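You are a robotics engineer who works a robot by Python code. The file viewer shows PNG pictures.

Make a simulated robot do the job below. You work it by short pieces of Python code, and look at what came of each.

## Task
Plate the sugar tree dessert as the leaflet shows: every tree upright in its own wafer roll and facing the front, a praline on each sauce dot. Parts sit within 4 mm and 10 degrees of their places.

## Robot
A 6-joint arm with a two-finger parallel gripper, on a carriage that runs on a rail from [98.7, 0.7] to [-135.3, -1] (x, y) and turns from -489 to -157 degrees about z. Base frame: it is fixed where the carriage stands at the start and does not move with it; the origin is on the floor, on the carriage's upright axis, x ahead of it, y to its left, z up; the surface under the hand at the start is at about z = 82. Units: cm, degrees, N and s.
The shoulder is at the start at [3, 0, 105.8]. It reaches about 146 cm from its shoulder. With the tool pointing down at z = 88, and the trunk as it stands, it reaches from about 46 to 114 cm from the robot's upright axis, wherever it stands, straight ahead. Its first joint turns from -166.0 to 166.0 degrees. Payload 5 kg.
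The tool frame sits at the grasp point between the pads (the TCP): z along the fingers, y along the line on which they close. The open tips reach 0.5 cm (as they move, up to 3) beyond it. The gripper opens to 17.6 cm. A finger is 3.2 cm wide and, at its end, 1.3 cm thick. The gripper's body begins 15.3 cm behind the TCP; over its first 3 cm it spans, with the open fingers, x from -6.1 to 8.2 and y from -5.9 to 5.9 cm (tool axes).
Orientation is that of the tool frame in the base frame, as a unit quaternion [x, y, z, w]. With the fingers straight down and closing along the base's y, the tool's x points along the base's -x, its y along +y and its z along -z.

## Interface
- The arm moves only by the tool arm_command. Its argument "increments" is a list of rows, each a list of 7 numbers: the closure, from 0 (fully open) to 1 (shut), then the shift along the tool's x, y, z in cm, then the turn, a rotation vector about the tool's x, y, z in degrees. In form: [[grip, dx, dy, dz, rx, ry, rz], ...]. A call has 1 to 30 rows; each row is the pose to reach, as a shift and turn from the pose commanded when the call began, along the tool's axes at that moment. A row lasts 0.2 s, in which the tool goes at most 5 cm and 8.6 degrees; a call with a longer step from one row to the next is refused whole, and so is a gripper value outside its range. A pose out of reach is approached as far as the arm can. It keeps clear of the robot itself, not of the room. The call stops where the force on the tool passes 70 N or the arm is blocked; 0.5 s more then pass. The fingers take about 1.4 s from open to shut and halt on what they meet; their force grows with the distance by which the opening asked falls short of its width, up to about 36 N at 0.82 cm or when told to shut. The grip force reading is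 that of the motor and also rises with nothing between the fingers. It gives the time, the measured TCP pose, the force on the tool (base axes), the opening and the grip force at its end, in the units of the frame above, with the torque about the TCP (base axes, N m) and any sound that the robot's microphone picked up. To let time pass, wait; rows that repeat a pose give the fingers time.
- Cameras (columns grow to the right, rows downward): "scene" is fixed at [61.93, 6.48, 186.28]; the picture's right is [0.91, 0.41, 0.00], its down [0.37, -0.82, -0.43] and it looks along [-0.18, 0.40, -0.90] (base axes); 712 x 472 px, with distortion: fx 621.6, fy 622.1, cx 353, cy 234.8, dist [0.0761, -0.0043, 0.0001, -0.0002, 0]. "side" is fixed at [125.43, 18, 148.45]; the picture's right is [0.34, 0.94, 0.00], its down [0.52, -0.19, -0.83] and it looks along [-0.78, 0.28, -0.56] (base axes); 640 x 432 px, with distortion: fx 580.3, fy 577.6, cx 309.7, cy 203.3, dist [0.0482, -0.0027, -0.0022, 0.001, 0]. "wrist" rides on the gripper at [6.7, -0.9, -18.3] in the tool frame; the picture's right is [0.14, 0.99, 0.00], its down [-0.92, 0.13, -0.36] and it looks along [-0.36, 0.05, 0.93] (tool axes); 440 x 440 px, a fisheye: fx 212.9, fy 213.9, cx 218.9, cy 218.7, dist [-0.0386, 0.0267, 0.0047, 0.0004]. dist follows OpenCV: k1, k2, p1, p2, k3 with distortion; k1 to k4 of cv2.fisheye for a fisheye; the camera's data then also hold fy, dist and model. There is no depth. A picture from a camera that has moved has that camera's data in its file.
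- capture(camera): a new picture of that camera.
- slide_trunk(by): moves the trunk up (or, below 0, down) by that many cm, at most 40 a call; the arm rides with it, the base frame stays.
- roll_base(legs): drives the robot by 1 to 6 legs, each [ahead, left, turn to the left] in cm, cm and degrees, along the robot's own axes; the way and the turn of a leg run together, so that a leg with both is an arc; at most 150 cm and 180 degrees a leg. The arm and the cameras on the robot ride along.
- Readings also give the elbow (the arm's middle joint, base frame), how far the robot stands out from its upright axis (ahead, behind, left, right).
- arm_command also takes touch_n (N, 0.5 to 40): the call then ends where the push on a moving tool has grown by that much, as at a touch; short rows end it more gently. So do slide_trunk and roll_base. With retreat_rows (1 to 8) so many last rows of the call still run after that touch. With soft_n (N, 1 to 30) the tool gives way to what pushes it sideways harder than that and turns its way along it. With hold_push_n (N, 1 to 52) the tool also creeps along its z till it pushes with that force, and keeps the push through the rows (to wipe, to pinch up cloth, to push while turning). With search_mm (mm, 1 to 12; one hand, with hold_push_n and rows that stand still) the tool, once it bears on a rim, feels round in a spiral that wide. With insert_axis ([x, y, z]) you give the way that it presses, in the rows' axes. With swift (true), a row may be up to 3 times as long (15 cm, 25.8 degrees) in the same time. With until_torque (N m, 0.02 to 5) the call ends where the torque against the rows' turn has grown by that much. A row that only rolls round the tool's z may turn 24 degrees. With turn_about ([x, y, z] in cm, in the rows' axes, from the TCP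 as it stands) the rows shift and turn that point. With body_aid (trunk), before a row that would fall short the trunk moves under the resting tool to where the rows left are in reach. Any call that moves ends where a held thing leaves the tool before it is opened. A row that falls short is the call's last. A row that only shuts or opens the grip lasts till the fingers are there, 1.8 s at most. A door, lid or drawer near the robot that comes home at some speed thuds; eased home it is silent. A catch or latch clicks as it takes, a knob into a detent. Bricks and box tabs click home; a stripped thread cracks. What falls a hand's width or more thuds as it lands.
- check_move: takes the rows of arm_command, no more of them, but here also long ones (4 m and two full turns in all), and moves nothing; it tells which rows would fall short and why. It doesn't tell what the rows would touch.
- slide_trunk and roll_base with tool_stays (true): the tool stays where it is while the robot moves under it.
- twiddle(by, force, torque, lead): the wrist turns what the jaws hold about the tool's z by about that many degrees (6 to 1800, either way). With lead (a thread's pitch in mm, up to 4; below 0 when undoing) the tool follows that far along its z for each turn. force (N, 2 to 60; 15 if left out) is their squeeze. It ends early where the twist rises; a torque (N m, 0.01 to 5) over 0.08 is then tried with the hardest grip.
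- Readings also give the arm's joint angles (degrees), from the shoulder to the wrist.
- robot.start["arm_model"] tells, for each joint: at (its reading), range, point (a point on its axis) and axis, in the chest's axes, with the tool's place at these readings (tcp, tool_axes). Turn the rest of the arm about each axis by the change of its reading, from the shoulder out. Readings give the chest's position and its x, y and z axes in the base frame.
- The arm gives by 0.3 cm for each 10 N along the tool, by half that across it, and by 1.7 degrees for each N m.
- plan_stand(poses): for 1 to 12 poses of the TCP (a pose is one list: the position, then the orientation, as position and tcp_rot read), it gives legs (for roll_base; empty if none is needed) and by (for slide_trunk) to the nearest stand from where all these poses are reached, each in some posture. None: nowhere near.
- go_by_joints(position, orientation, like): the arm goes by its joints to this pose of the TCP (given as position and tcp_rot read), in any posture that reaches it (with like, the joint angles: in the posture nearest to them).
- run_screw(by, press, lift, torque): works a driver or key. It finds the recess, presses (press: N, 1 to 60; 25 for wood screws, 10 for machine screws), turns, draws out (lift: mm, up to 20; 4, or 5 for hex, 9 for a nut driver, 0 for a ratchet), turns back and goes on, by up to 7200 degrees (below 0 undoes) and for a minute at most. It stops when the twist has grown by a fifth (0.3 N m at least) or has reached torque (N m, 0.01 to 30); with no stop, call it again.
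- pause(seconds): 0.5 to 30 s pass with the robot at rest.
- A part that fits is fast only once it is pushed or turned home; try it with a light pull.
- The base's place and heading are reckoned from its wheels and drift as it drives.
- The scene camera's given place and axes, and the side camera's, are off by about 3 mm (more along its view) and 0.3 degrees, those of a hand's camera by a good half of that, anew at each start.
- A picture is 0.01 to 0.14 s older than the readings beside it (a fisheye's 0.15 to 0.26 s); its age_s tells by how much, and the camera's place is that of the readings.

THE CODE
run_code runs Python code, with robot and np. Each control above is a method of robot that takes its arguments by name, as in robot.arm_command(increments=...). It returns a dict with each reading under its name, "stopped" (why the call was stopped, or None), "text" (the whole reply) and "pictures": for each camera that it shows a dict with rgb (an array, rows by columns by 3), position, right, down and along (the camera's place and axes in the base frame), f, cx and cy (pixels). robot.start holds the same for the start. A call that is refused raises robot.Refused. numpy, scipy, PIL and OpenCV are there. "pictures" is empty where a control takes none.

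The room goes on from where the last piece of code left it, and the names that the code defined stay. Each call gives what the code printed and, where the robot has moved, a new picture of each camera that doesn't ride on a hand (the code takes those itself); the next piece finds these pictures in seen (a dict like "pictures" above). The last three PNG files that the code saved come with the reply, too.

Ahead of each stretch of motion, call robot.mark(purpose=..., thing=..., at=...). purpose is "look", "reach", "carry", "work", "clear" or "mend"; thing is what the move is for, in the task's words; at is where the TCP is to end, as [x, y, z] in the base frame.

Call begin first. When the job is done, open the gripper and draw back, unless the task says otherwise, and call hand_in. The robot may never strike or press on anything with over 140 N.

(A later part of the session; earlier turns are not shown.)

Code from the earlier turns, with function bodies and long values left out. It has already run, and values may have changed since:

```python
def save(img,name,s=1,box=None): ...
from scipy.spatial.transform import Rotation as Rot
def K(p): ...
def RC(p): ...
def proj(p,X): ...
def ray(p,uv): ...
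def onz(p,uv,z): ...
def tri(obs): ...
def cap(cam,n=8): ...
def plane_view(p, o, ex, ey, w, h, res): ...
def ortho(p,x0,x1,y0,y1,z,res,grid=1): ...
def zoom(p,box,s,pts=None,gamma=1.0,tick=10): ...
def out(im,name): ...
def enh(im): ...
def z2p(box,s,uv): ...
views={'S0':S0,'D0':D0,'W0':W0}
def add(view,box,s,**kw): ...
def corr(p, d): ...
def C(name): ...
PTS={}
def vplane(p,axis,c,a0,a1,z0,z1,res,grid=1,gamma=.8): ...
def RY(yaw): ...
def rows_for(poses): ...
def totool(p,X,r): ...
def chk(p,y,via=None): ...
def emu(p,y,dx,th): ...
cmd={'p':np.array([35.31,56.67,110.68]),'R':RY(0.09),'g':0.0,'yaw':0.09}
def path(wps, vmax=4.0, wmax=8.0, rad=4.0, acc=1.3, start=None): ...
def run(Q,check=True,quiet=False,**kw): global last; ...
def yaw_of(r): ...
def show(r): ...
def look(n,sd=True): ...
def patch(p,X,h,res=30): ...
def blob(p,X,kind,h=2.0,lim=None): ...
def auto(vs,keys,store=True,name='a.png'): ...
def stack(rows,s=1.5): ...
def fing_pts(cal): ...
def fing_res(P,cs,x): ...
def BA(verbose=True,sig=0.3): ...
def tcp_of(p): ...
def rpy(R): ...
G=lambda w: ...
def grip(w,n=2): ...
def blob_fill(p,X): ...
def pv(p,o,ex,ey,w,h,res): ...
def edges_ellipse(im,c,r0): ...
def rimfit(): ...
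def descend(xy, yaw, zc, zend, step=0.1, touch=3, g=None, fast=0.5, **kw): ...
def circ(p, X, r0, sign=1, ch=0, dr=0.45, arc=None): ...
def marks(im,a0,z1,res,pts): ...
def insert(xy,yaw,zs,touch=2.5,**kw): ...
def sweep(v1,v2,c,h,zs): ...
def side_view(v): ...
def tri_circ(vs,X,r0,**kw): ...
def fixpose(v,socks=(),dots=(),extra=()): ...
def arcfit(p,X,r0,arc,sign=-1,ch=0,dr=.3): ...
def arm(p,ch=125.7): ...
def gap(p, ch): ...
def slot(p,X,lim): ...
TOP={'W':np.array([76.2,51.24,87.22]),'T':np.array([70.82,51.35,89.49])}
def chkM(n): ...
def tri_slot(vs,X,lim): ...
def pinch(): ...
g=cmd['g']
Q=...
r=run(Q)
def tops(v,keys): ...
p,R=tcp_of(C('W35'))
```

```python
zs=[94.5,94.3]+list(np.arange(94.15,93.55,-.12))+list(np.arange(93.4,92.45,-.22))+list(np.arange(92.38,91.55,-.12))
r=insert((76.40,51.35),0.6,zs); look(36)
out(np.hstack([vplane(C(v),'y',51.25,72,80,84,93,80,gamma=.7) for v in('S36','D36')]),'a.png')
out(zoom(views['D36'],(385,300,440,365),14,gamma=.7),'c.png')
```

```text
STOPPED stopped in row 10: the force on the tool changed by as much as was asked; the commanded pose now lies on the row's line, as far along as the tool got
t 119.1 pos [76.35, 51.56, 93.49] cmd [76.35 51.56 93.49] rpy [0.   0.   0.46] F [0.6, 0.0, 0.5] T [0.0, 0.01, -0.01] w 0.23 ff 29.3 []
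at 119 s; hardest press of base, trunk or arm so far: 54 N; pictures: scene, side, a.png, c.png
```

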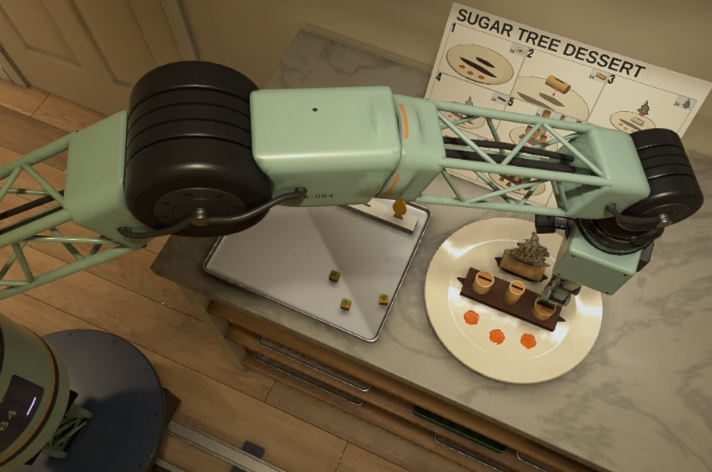

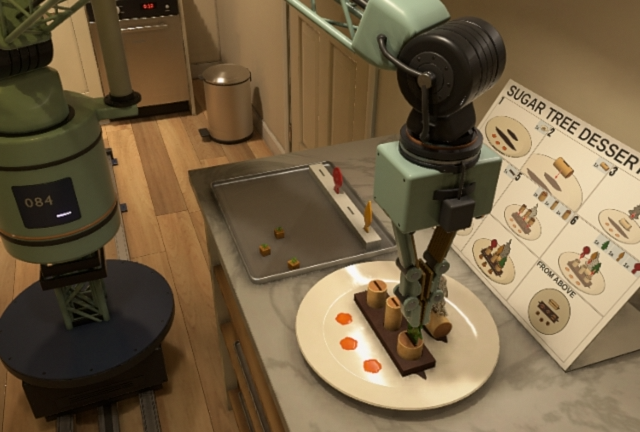

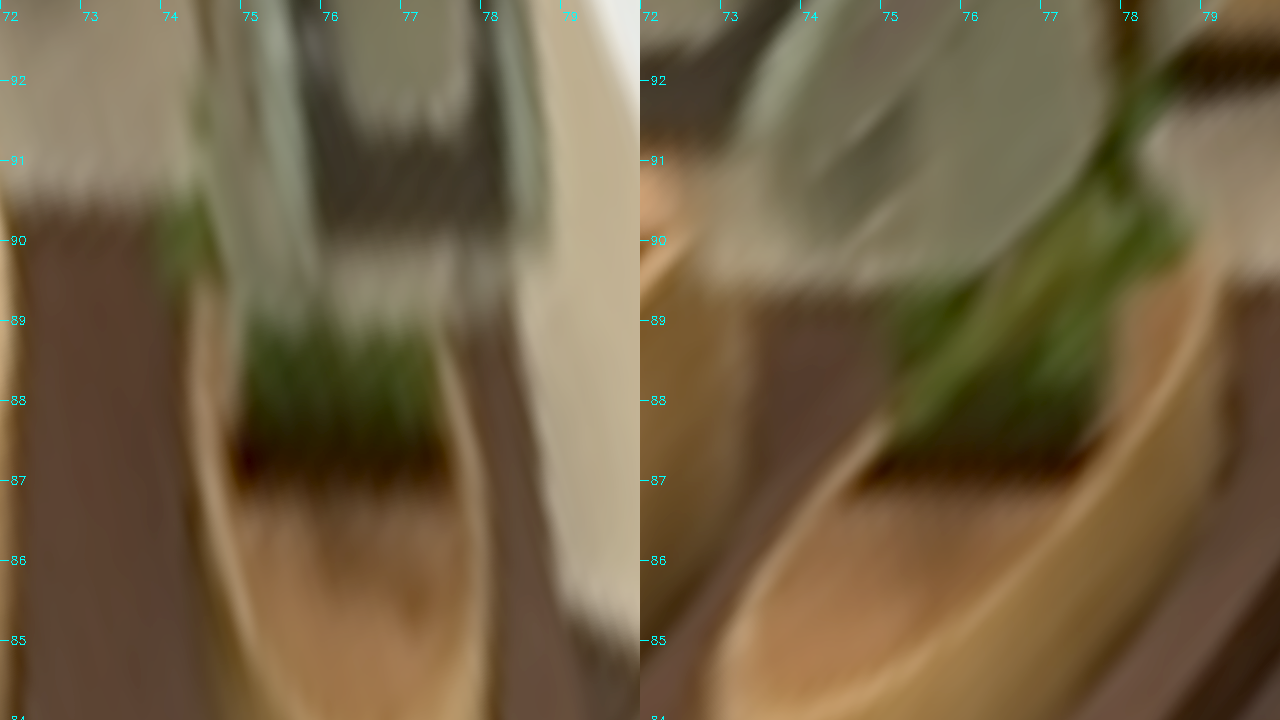

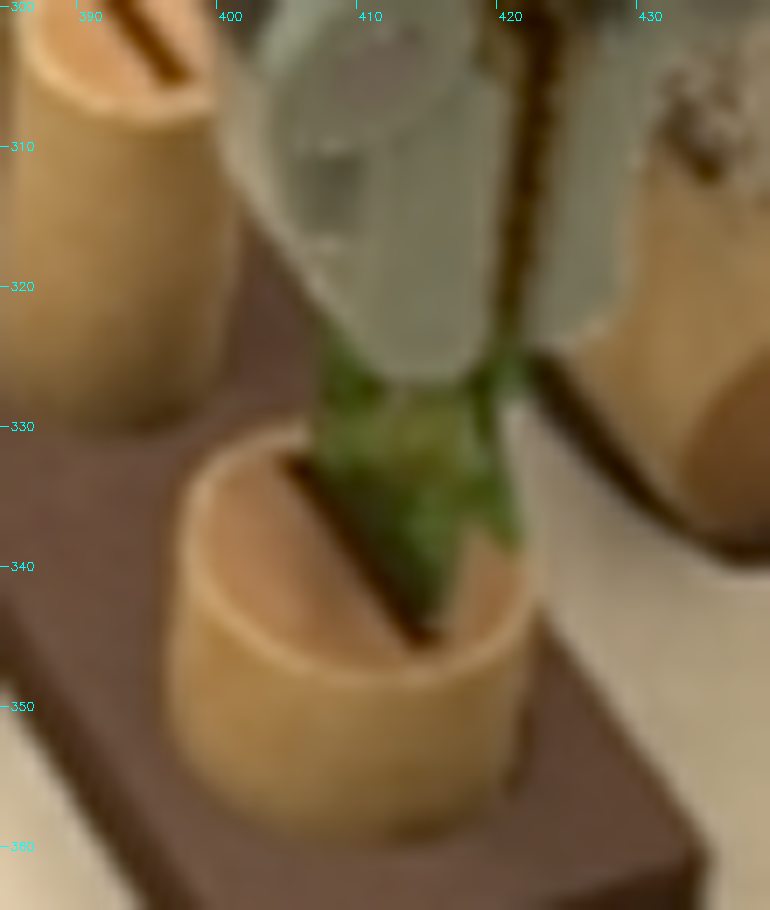

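```python
fixpose('W36','',['dot1','dot2','dot3'],extra=tops('W36','MT'))
p,R=tcp_of(C('W36')); print(p,rpy(R),cmd['p'])
out(np.vstack([ortho(C(v),73,78,49.5,53,87.21,200,1) for v in('W35','W36')]),'b.png')
print(arcfit(C('W36'),TOP['W'],1.78,(110,250)),arcfit(C('W35'),TOP['W'],1.78,(110,250)))
```

```text
fix W36 [ 0.1  -0.07 -0.06  0.    0.02 -0.01] res [ 0.15  0.03  0.21 -0.35 -0.18  0.19 -0.13  0.13]
[76.24 51.42 93.58] [-0.25  0.07  0.53] [76.4  51.35 93.49]
(array([76.21, 51.23, 87.21]), 0.018) (array([76.22, 51.22, 87.21]), 0.023)
at 119 s; hardest press of base, trunk or arm so far: 54 N; pictures: b.png
```

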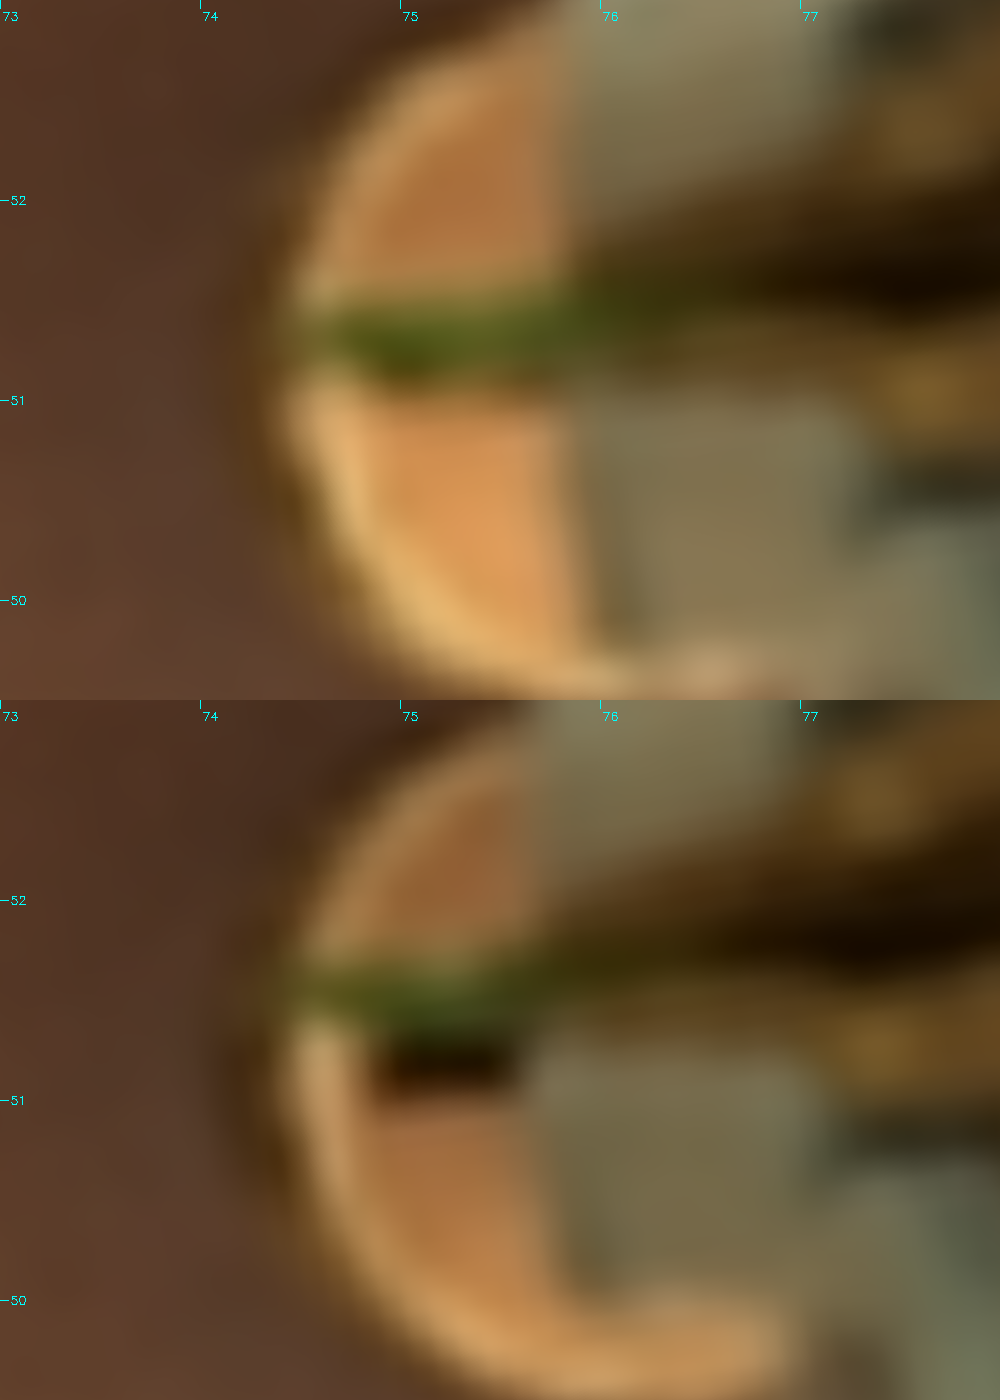

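```python
robot.mark(purpose='mend',thing='green sugar tree',at=[76.2,51.25,93.7])
r=run(np.array([[76.39,51.29,93.68,0.6,g],[76.37,51.21,93.7,0.6,g]])); look(37)
fixpose('W37','',['dot1','dot2','dot3'],extra=tops('W37','MT'))
p,R=tcp_of(C('W37')); print(p,rpy(R),cmd['p'])
print(arcfit(C('W37'),TOP['W'],1.78,(110,250)))
out(np.hstack([vplane(C(v),'y',51.25,72,80,84,93,80,gamma=.7) for v in('S37','D37')]),'a.png')
```

```text
t 119.9 pos [76.25, 51.22, 93.7] cmd [76.37 51.21 93.7 ] rpy [ 0.11 -0.    0.46] F [-0.6, -1.0, -0.4] T [0.03, 0.0, 0.01] w 0.23 ff 29.8 []
fix W37 [ 0.03 -0.05 -0.05 -0.   -0.   -0.04] res [ 0.11 -0.02  0.18 -0.31 -0.26  0.23 -0.04  0.11]
[76.28 51.3  93.69] [-0.21  0.    0.44] [76.37 51.21 93.7 ]
(array([76.2 , 51.22, 87.21]), 0.013)
at 120 s; hardest press of base, trunk or arm so far: 54 N; pictures: scene, side, a.png
```

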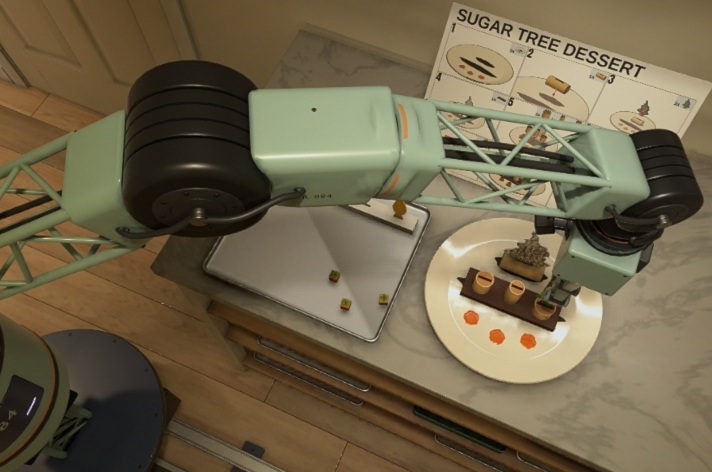

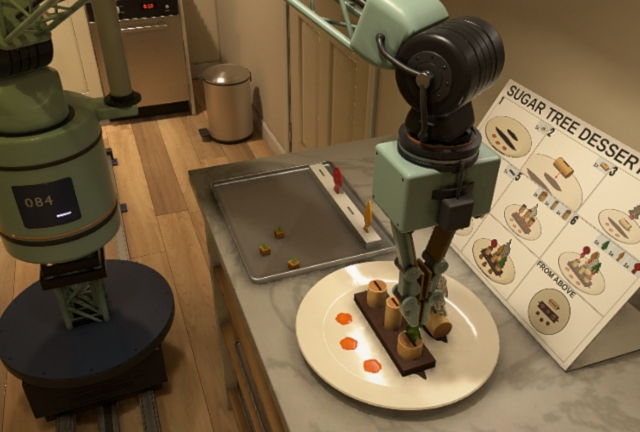

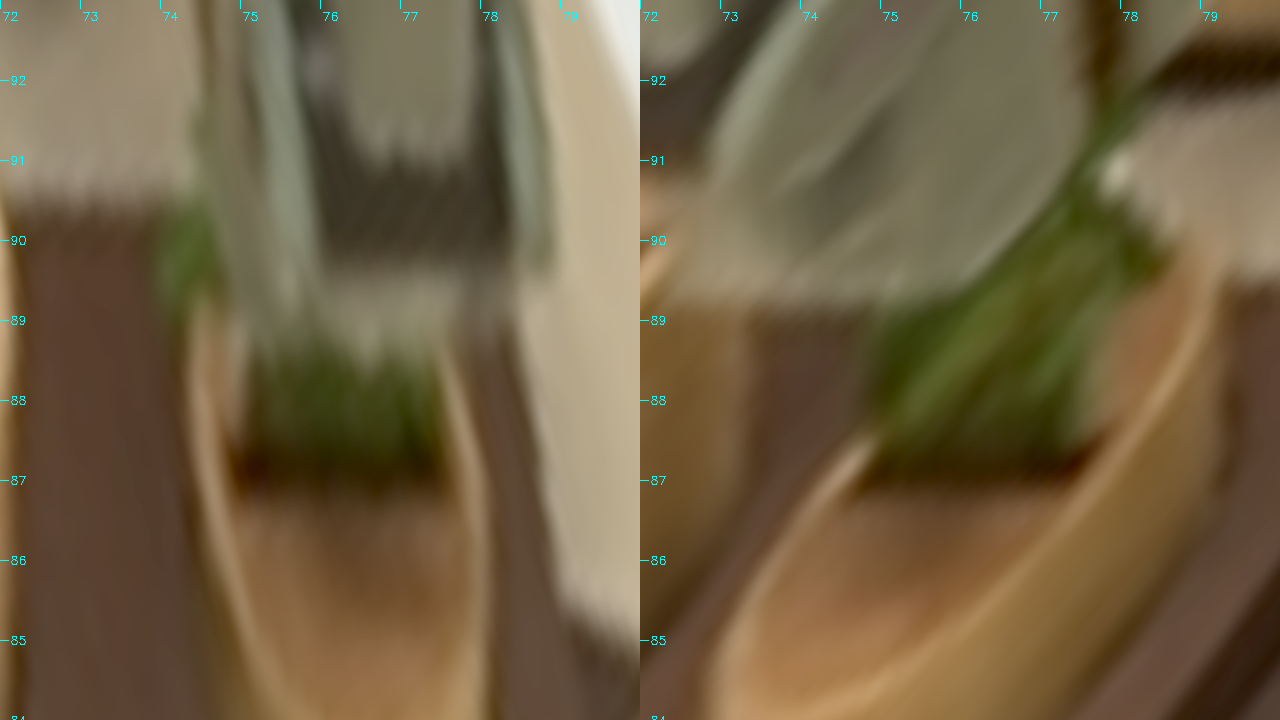

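```python
robot.mark(purpose='carry',thing='green sugar tree',at=[76.2,51.25,91.8])
zs=list(np.arange(93.58,93.2,-.12))+list(np.arange(93.02,92.2,-.2))+list(np.arange(92.08,91.2,-.12))
r=insert((76.32,51.17),0.6,zs); look(38)
fixpose('W38','',['dot1','dot2','dot3'],extra=tops('W38','MT'))
p,R=tcp_of(C('W38')); print(p,rpy(R),cmd['p'])
out(np.hstack([vplane(C(v),'y',51.25,72,80,84,93,80,gamma=.7) for v in('S38','D38')]),'a.png')
out(zoom(views['D38'],(385,300,440,365),14,gamma=.7),'c.png')
```

```text
STOPPED stopped in row 13: the force on the tool changed by as much as was asked; the commanded pose now lies on the row's line, as far along as the tool got
t 123.0 pos [76.14, 51.29, 91.96] cmd [76.14 51.29 91.96] rpy [0.   0.   0.46] F [0.9, 0.6, 0.8] T [0.0, 0.06, -0.02] w 0.23 ff 29.6 []
fix W38 [ 0.03 -0.08 -0.1   0.02 -0.   -0.04] res [ 0.14 -0.11  0.17 -0.26 -0.26  0.17 -0.07  0.16]
[76.19 51.15 92.  ] [-0.2   0.03  0.49] [76.32 51.17 91.96]
at 123 s; hardest press of base, trunk or arm so far: 54 N; pictures: scene, side, a.png, c.png
```

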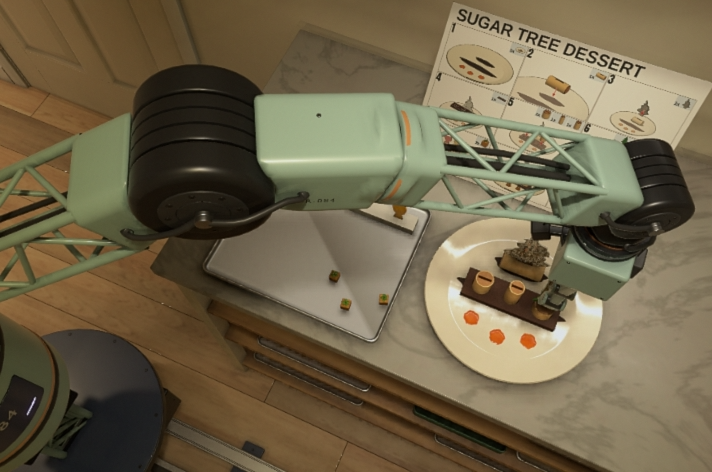

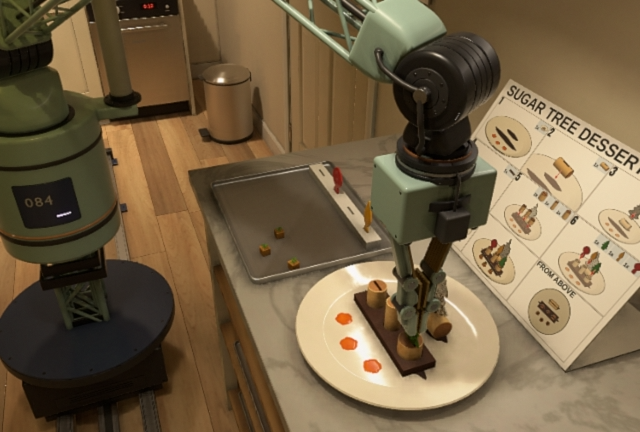

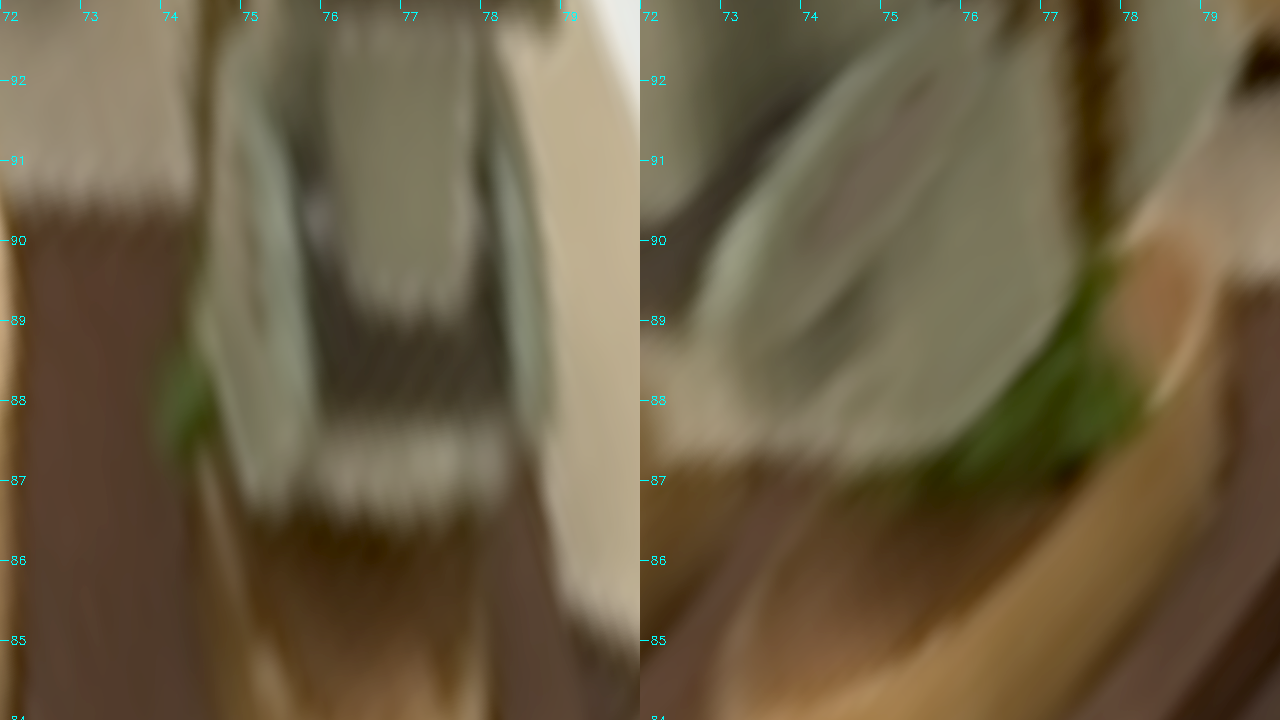

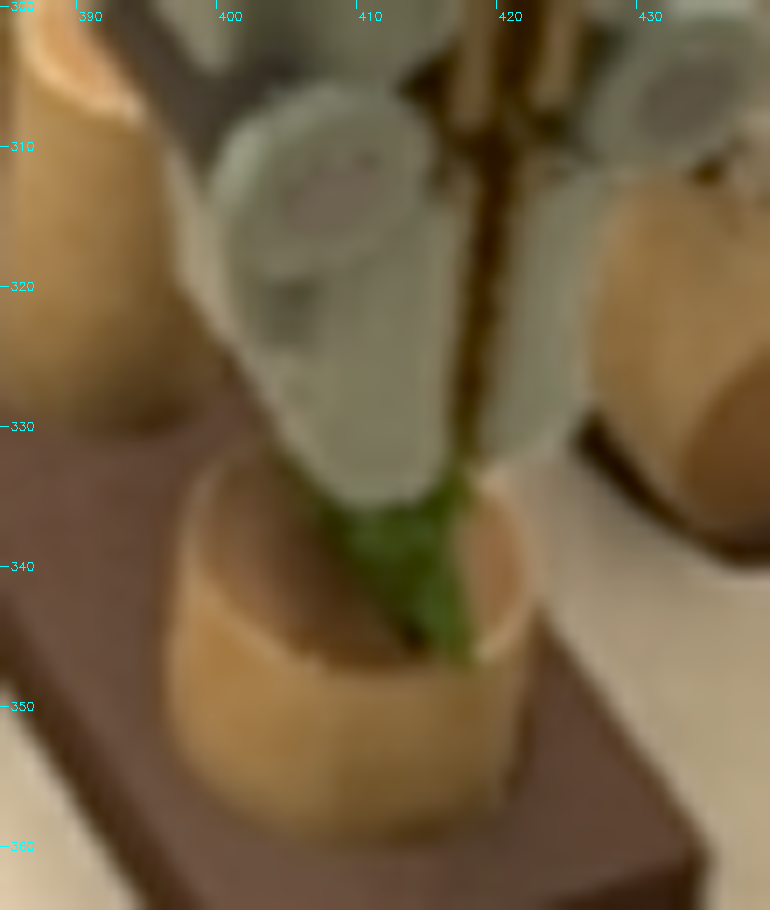

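```python
robot.mark(purpose='clear',thing='green sugar tree',at=[76.3,51.2,98])
r=grip(2.0,1)
robot.mark(purpose='reach',thing='amber sugar tree',at=[47.3,57.8,89.7])
Q=path([(76.32,51.17,100,0.6,G(2.2)),(60,51.3,100,0.2,G(2.2)),(47.35,57.87,99,0,G(2.2)),(47.35,57.87,94.9,0,G(2.2))],rad=3); print(len(Q),np.min([gap(q[:3],107.8) for q in Q],0))
r=run(Q); look(39); assert 'leant' not in r['text']
RS={'rs1':np.array([24.87,57.81,84.55])}
RS['rs3']=slot(C('S39'),np.array([40.3,57.8,84.55]),1.7)[0]; print(RS, slot(C('S39'),RS['rs1'],1.7))
fixpose('W39','',[],extra=[(X,proj(C('W39'),slot(C('W39'),X,1.7)[0])[0]) for X in RS.values()])
p,R=tcp_of(C('W39')); print(p,rpy(R))
out(np.vstack([ortho(C(v),28,53,55,61,84.55,50,1) for v in('W39','S39')]),'b.png')
out(zoom(views['D39'],(330,240,480,400),7,gamma=.7),'c.png')
```

```text
t 123.5 pos [76.14, 51.29, 91.95] cmd [76.32 51.17 91.96] rpy [0.   0.   0.46] F [0.3, 0.5, -0.5] T [-0.04, -0.03, 0.0] w 1.98 ff 0.1 ['mean force: [0.36, 0.22, 0.35]']
13 [16.27 14.81 13.35 11.35  9.21  9.84]
t 126.7 pos [47.3, 57.82, 94.98] cmd [47.35 57.87 94.9 ] rpy [ 0.23 -0.23 -0.12] F [-0.7, 0.7, 0.5] T [0.05, -0.04, -0.03] w 2.17 ff 0.0 []
{'rs1': array([24.87, 57.81, 84.55]), 'rs3': array([40.3 , 57.87, 84.55])} (array([24.86, 57.81, 84.55]), np.float64(-0.2220039883218874), array([2.88, 0.41]))
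fix W39 [ 0.11 -0.1  -0.04  0.05  0.06  0.01] res [-0.04  0.01  0.19 -0.15]
[47.28 57.76 94.99] [ 0.03 -0.12 -0.1 ]
at 127 s; hardest press of base, trunk or arm so far: 54 N; pictures: scene, side, b.png, c.png
```

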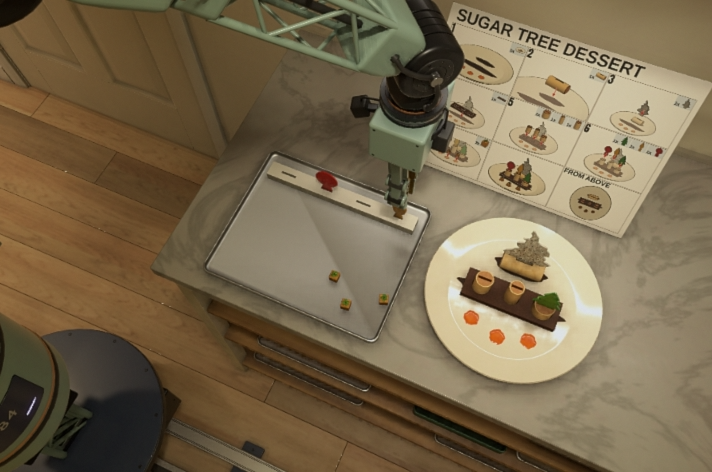

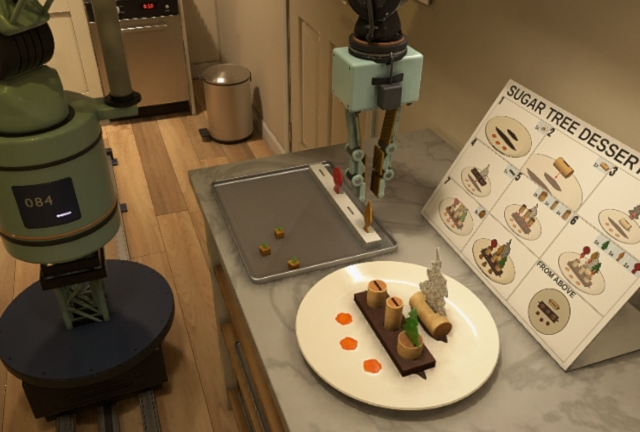

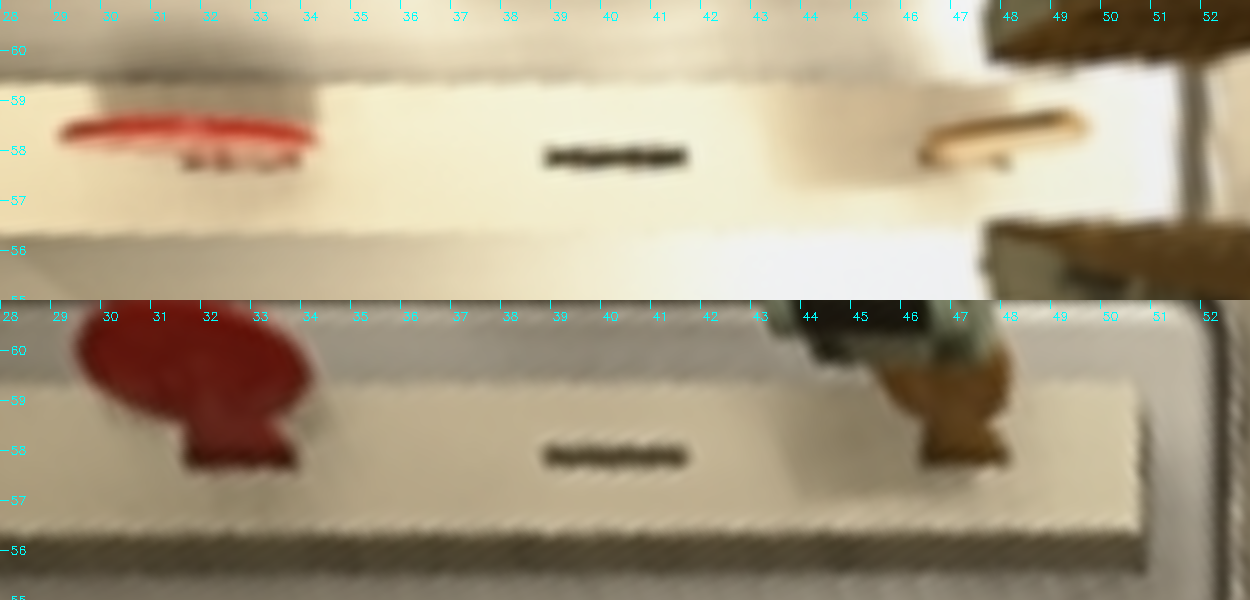

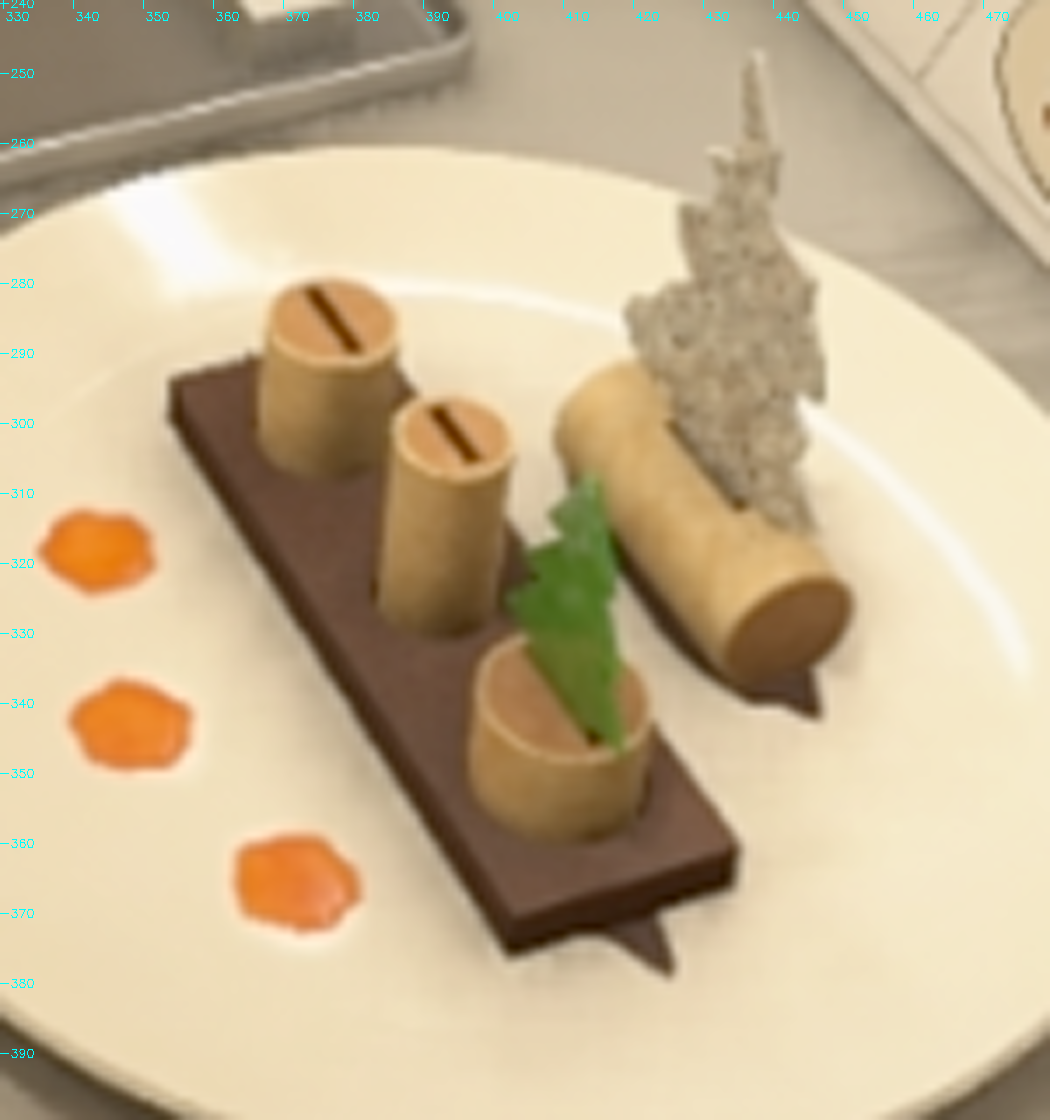

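```python
r=run(path([(47.37,57.97,89.8,0,G(1.8))],vmax=1.5)); look(40,False)
fixpose('W40','',[],extra=[(X,proj(C('W40'),slot(C('W40'),X,1.7)[0])[0]) for X in [RS['rs3']]])
p,R=tcp_of(C('W40')); print(p,rpy(R))
def pinch(dy=0):
    a=np.r_[cmd['p']+[0,dy,0],cmd['yaw'],0]; Q=np.array([a]*4); Q[:,4]=[G(1.1),G(0.6),G(0.03),G(0.03)]
    return run(Q,check=False)
dy=57.88-p[1]; print(dy)
r=pinch(float(np.clip(dy*.7,-.2,.2)) if abs(dy)>.07 else 0); look(41)
fixpose('W41','',[],extra=[(X,proj(C('W41'),slot(C('W41'),X,1.7)[0])[0]) for X in [RS['rs3']]])
p,R=tcp_of(C('W41')); print(p,rpy(R))
out(np.hstack([vplane(C('S41'),'y',57.8,42,53,82,94,60),vplane(C('D41'),'x',47.3,53,63,82,94,60)]),'b.png')
```

```text
t 127.8 pos [47.33, 57.85, 89.71] cmd [47.37 57.97 89.8 ] rpy [-0.    0.11 -0.11] F [0.3, 0.1, -0.3] T [-0.02, 0.01, 0.0] w 1.76 ff 0.0 []
fix W40 [ 0.03 -0.07 -0.03  0.03  0.01  0.  ] res [ 0.03 -0.08]
[47.29 57.92 89.82] [-0.09  0.12 -0.01]
-0.03895774774487393
t 129.3 pos [47.31, 57.83, 89.73] cmd [47.37 57.97 89.8 ] rpy [-0.    0.11 -0.11] F [0.2, -0.3, -0.4] T [0.0, 0.01, -0.01] w 0.26 ff 29.9 ['mean force: [0.02, -0.07, 0.15]']
fix W41 [ 0.05  0.01  0.   -0.    0.02  0.01] res [0.05 0.01]
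[47.36 57.93 89.83] [-0.06  0.08 -0.  ]
at 129 s; hardest press of base, trunk or arm so far: 54 N; pictures: scene, side, b.png
```

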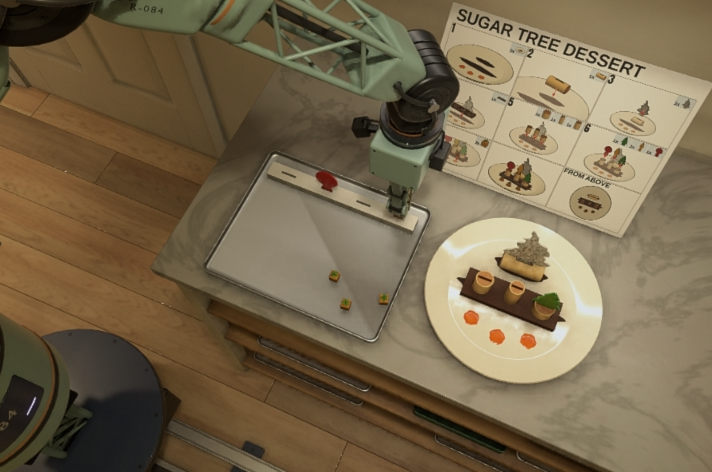

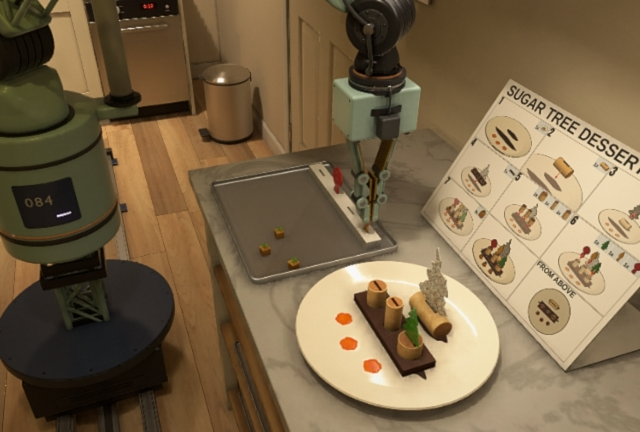

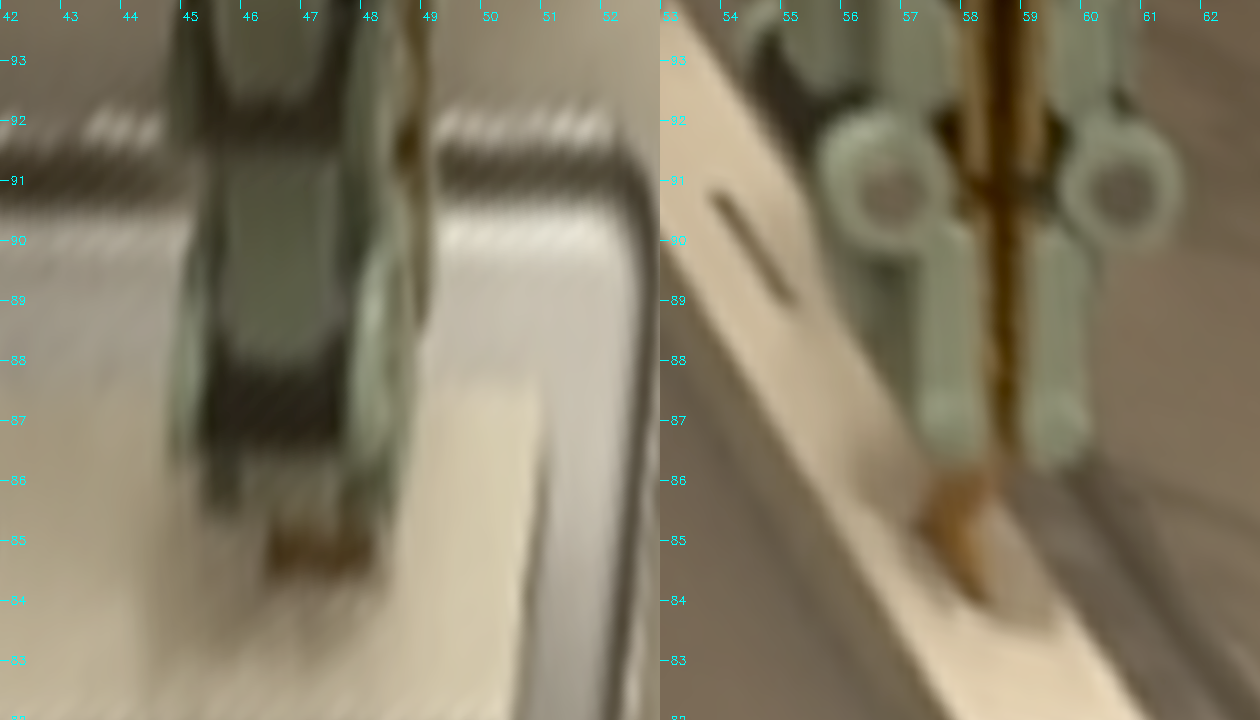

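```python
g=cmd['g']
robot.mark(purpose='carry',thing='amber sugar tree',at=[70.85,51.35,94.55])
Q=path([(47.37,57.97,96,0,g),(57,51.5,101.5,0.3,g),(70.98,51.35,101.5,0.5,g),(70.98,51.35,97.7,0.5,g)],rad=3,acc=1.0)
Q=np.vstack([Q,[[70.98,51.35,z,0.5,g] for z in(97.35,97.1,96.95)]]); print(len(Q))
r=run(Q); look(42)
fixpose('W42','',['dot1','dot2'],extra=tops('W42','M'))
p,R=tcp_of(C('W42')); print(p,rpy(R))
print(arcfit(C('W42'),TOP['T'],1.28,(110,250)))
out(np.hstack([vplane(C(v),'y',51.35,68,74,87.5,94.5,105,gamma=.7) for v in('S42','D42')]),'a.png')
out(ortho(C('W42'),68,73,49.5,53.3,89.49,200,1),'b.png')
out(zoom(views['D42'],(375,265,420,320),16,gamma=.7),'c.png')
```

```text
16
t 132.9 pos [71.0, 51.39, 96.84] cmd [70.98 51.35 96.95] rpy [-0.11  0.    0.46] F [-0.6, -0.7, -0.4] T [0.01, -0.02, 0.01] w 0.26 ff 29.5 []
fix W42 [ 0.11 -0.05 -0.06  0.02  0.04 -0.  ] res [ 0.23 -0.26 -0.11  0.22]
[70.82 51.27 96.91] [-0.19  0.13  0.45]
(array([70.79, 51.34, 89.49]), 0.012)
at 133 s; hardest press of base, trunk or arm so far: 54 N; pictures: scene, side, a.png, b.png, c.png
```

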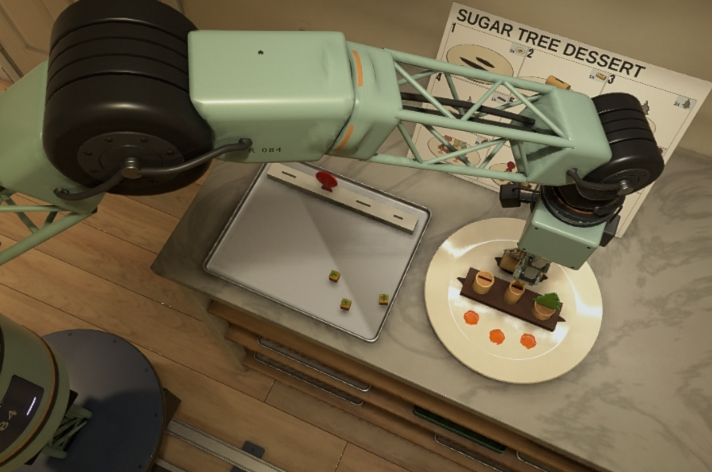

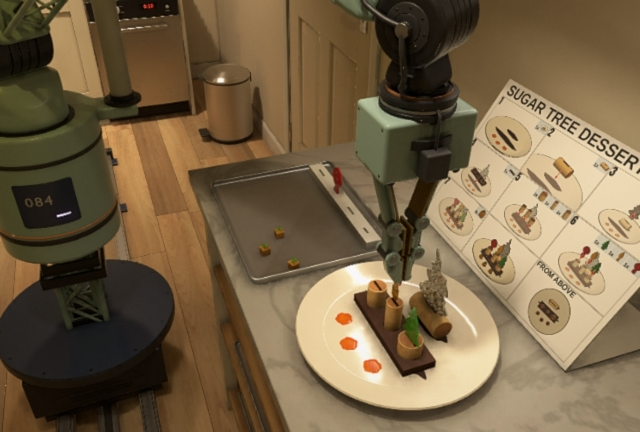

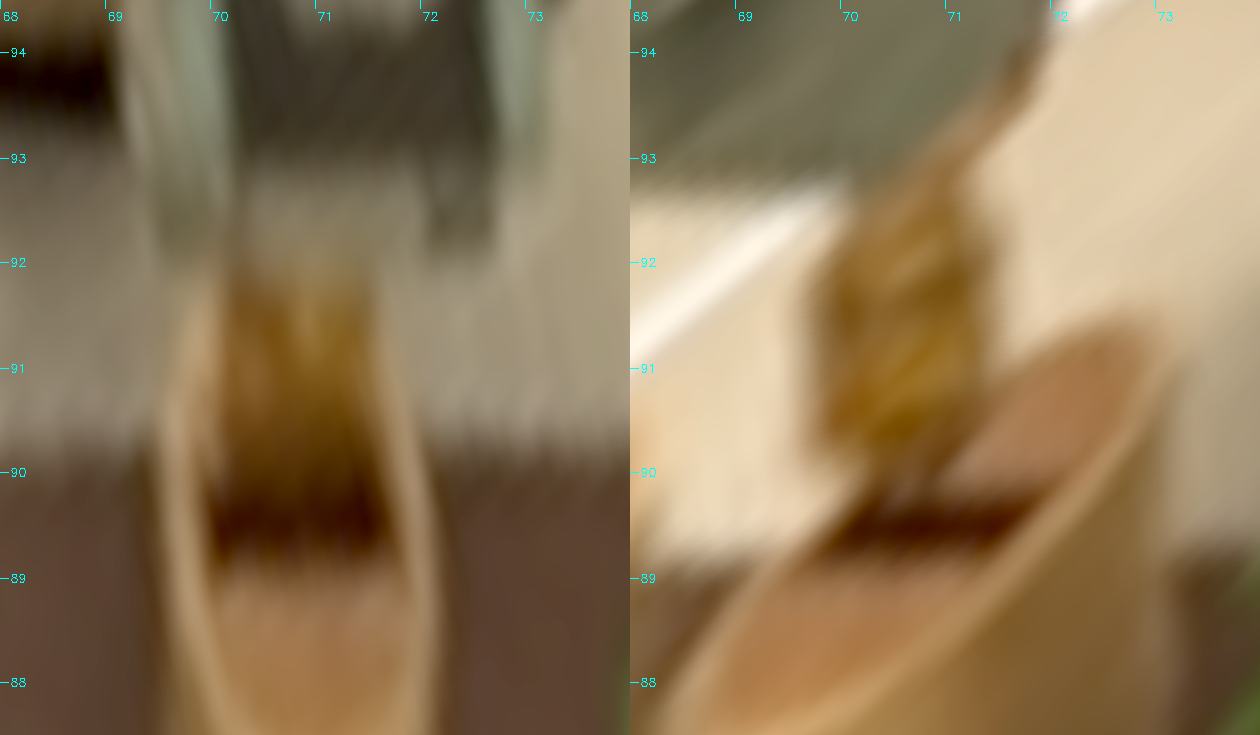

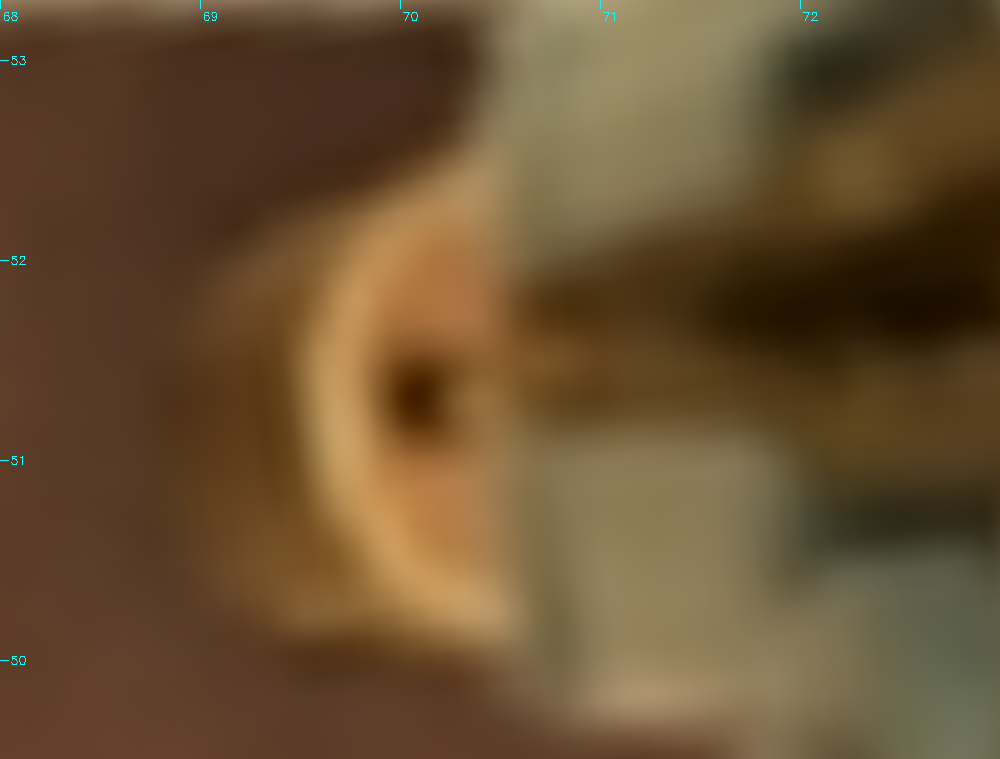

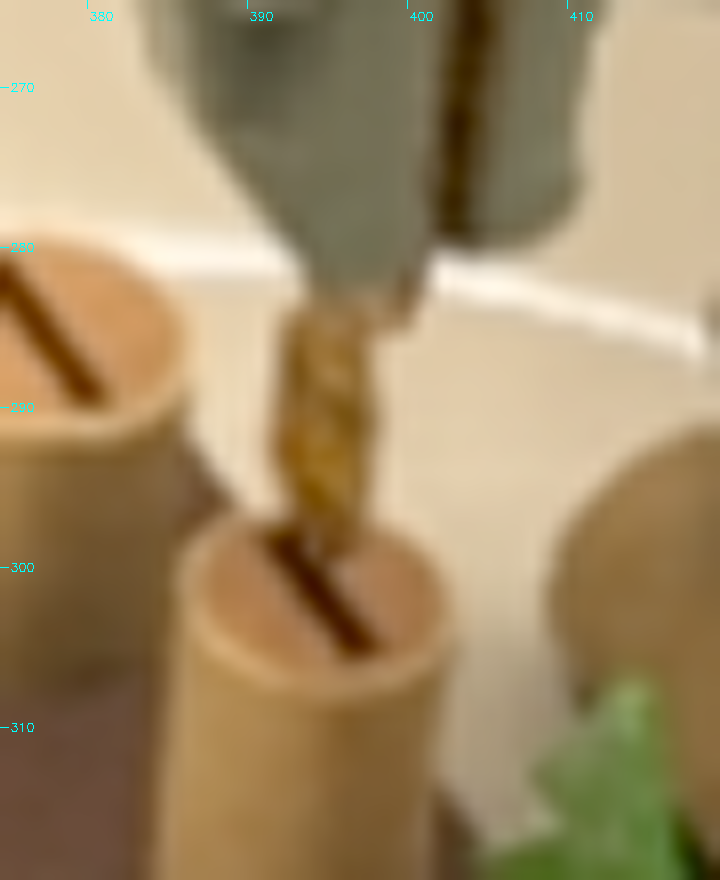

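```python
r=run(np.array([[70.99,51.40,96.85,0.5,g],[70.99,51.43,96.75,0.5,g],[70.99,51.43,96.65,0.5,g]])); look(43)
fixpose('W43','',['dot1','dot2'],extra=tops('W43','M'))
p,R=tcp_of(C('W43')); print(p,rpy(R))
print(arcfit(C('W43'),TOP['T'],1.28,(110,250)))
out(np.hstack([vplane(C(v),'y',51.35,68,74,87.5,94.5,105,gamma=.7) for v in('S43','D43')]),'a.png')
```

```text
t 133.7 pos [70.87, 51.47, 96.52] cmd [70.99 51.43 96.65] rpy [0.   0.   0.46] F [-0.1, -0.1, -0.1] T [0.04, 0.0, 0.01] w 0.26 ff 29.4 []
fix W43 [-0.05 -0.08 -0.05  0.04 -0.03 -0.  ] res [ 0.06 -0.12 -0.16  0.01]
[70.81 51.49 96.57] [-0.28 -0.01  0.42]
(array([70.81, 51.36, 89.49]), 0.026)
at 134 s; hardest press of base, trunk or arm so far: 54 N; pictures: scene, side, a.png
```

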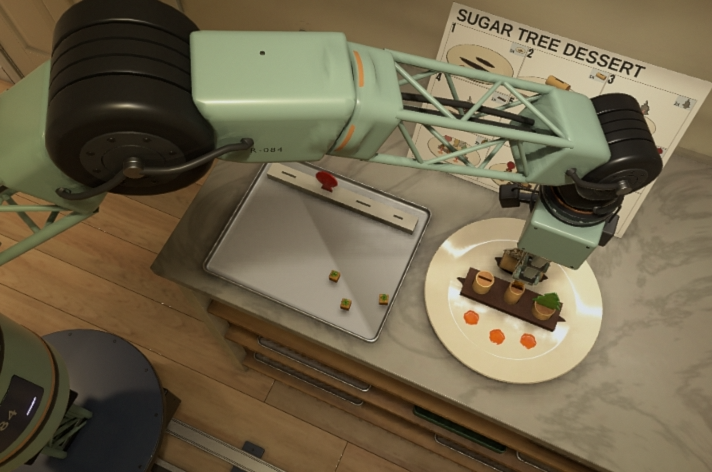

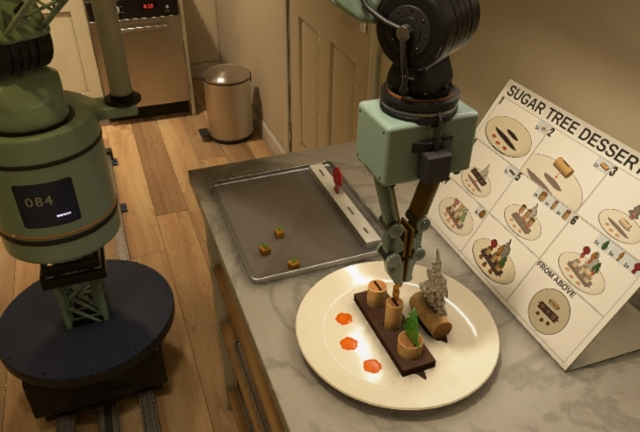

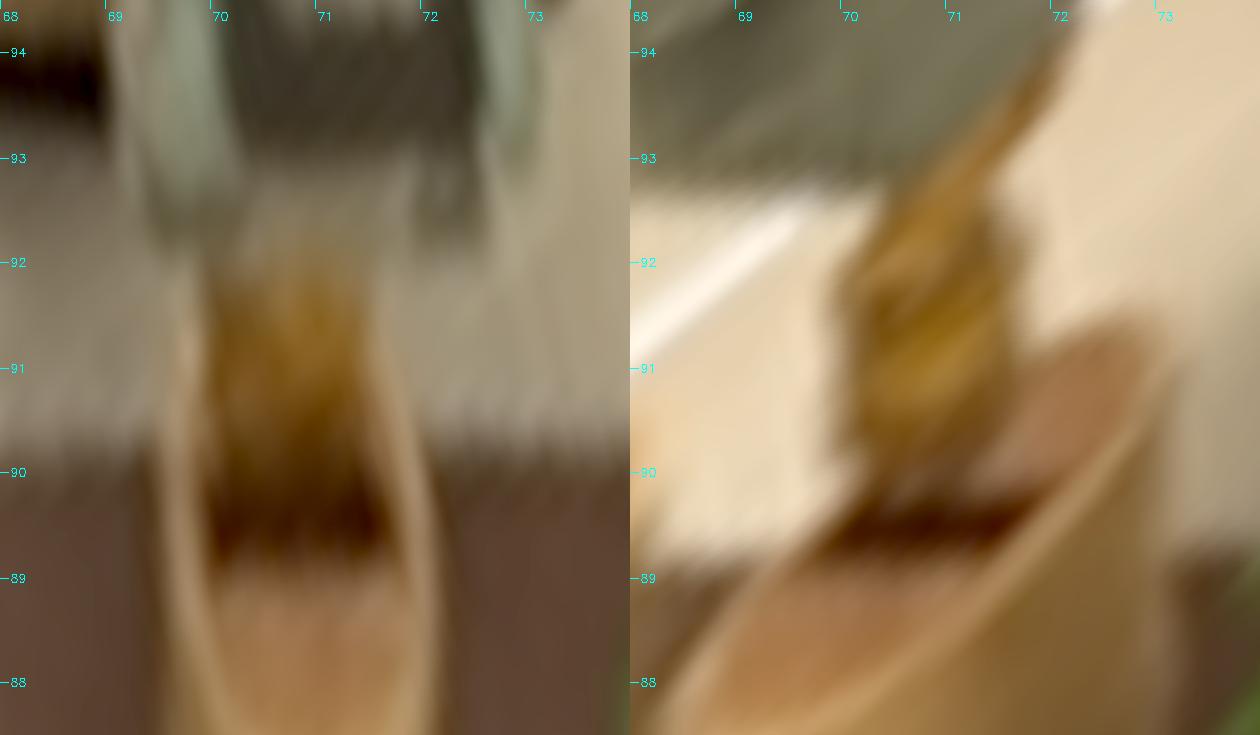

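```python
zs=list(np.arange(96.55,95.8,-.12))+list(np.arange(95.62,94.85,-.2))+list(np.arange(94.7,93.9,-.12))
r=insert((71.04,51.40),0.5,zs,touch=3); look(44)
fixpose('W44','',['dot1','dot2'],extra=tops('W44','M'))
p,R=tcp_of(C('W44')); print(p,rpy(R))
out(np.hstack([vplane(C(v),'y',51.35,68,74,87,94,105,gamma=.7) for v in('S44','D44')]),'a.png')
out(zoom(views['D44'],(375,275,420,335),14,gamma=.7),'c.png')
```

```text
STOPPED stopped in row 15: the force on the tool changed by as much as was asked; the commanded pose now lies on the row's line, as far along as the tool got
t 137.3 pos [71.12, 51.41, 94.59] cmd [71.12 51.41 94.59] rpy [-0.11  0.    0.46] F [-0.1, -0.3, 0.2] T [0.0, -0.04, -0.02] w 0.26 ff 29.4 []
fix W44 [ 0.02  0.01 -0.01 -0.01  0.01 -0.01] res [ 0.04 -0.08 -0.02  0.11]
[70.9  51.43 94.57] [-0.23  0.01  0.54]
at 137 s; hardest press of base, trunk or arm so far: 54 N; pictures: scene, side, a.png, c.png
```

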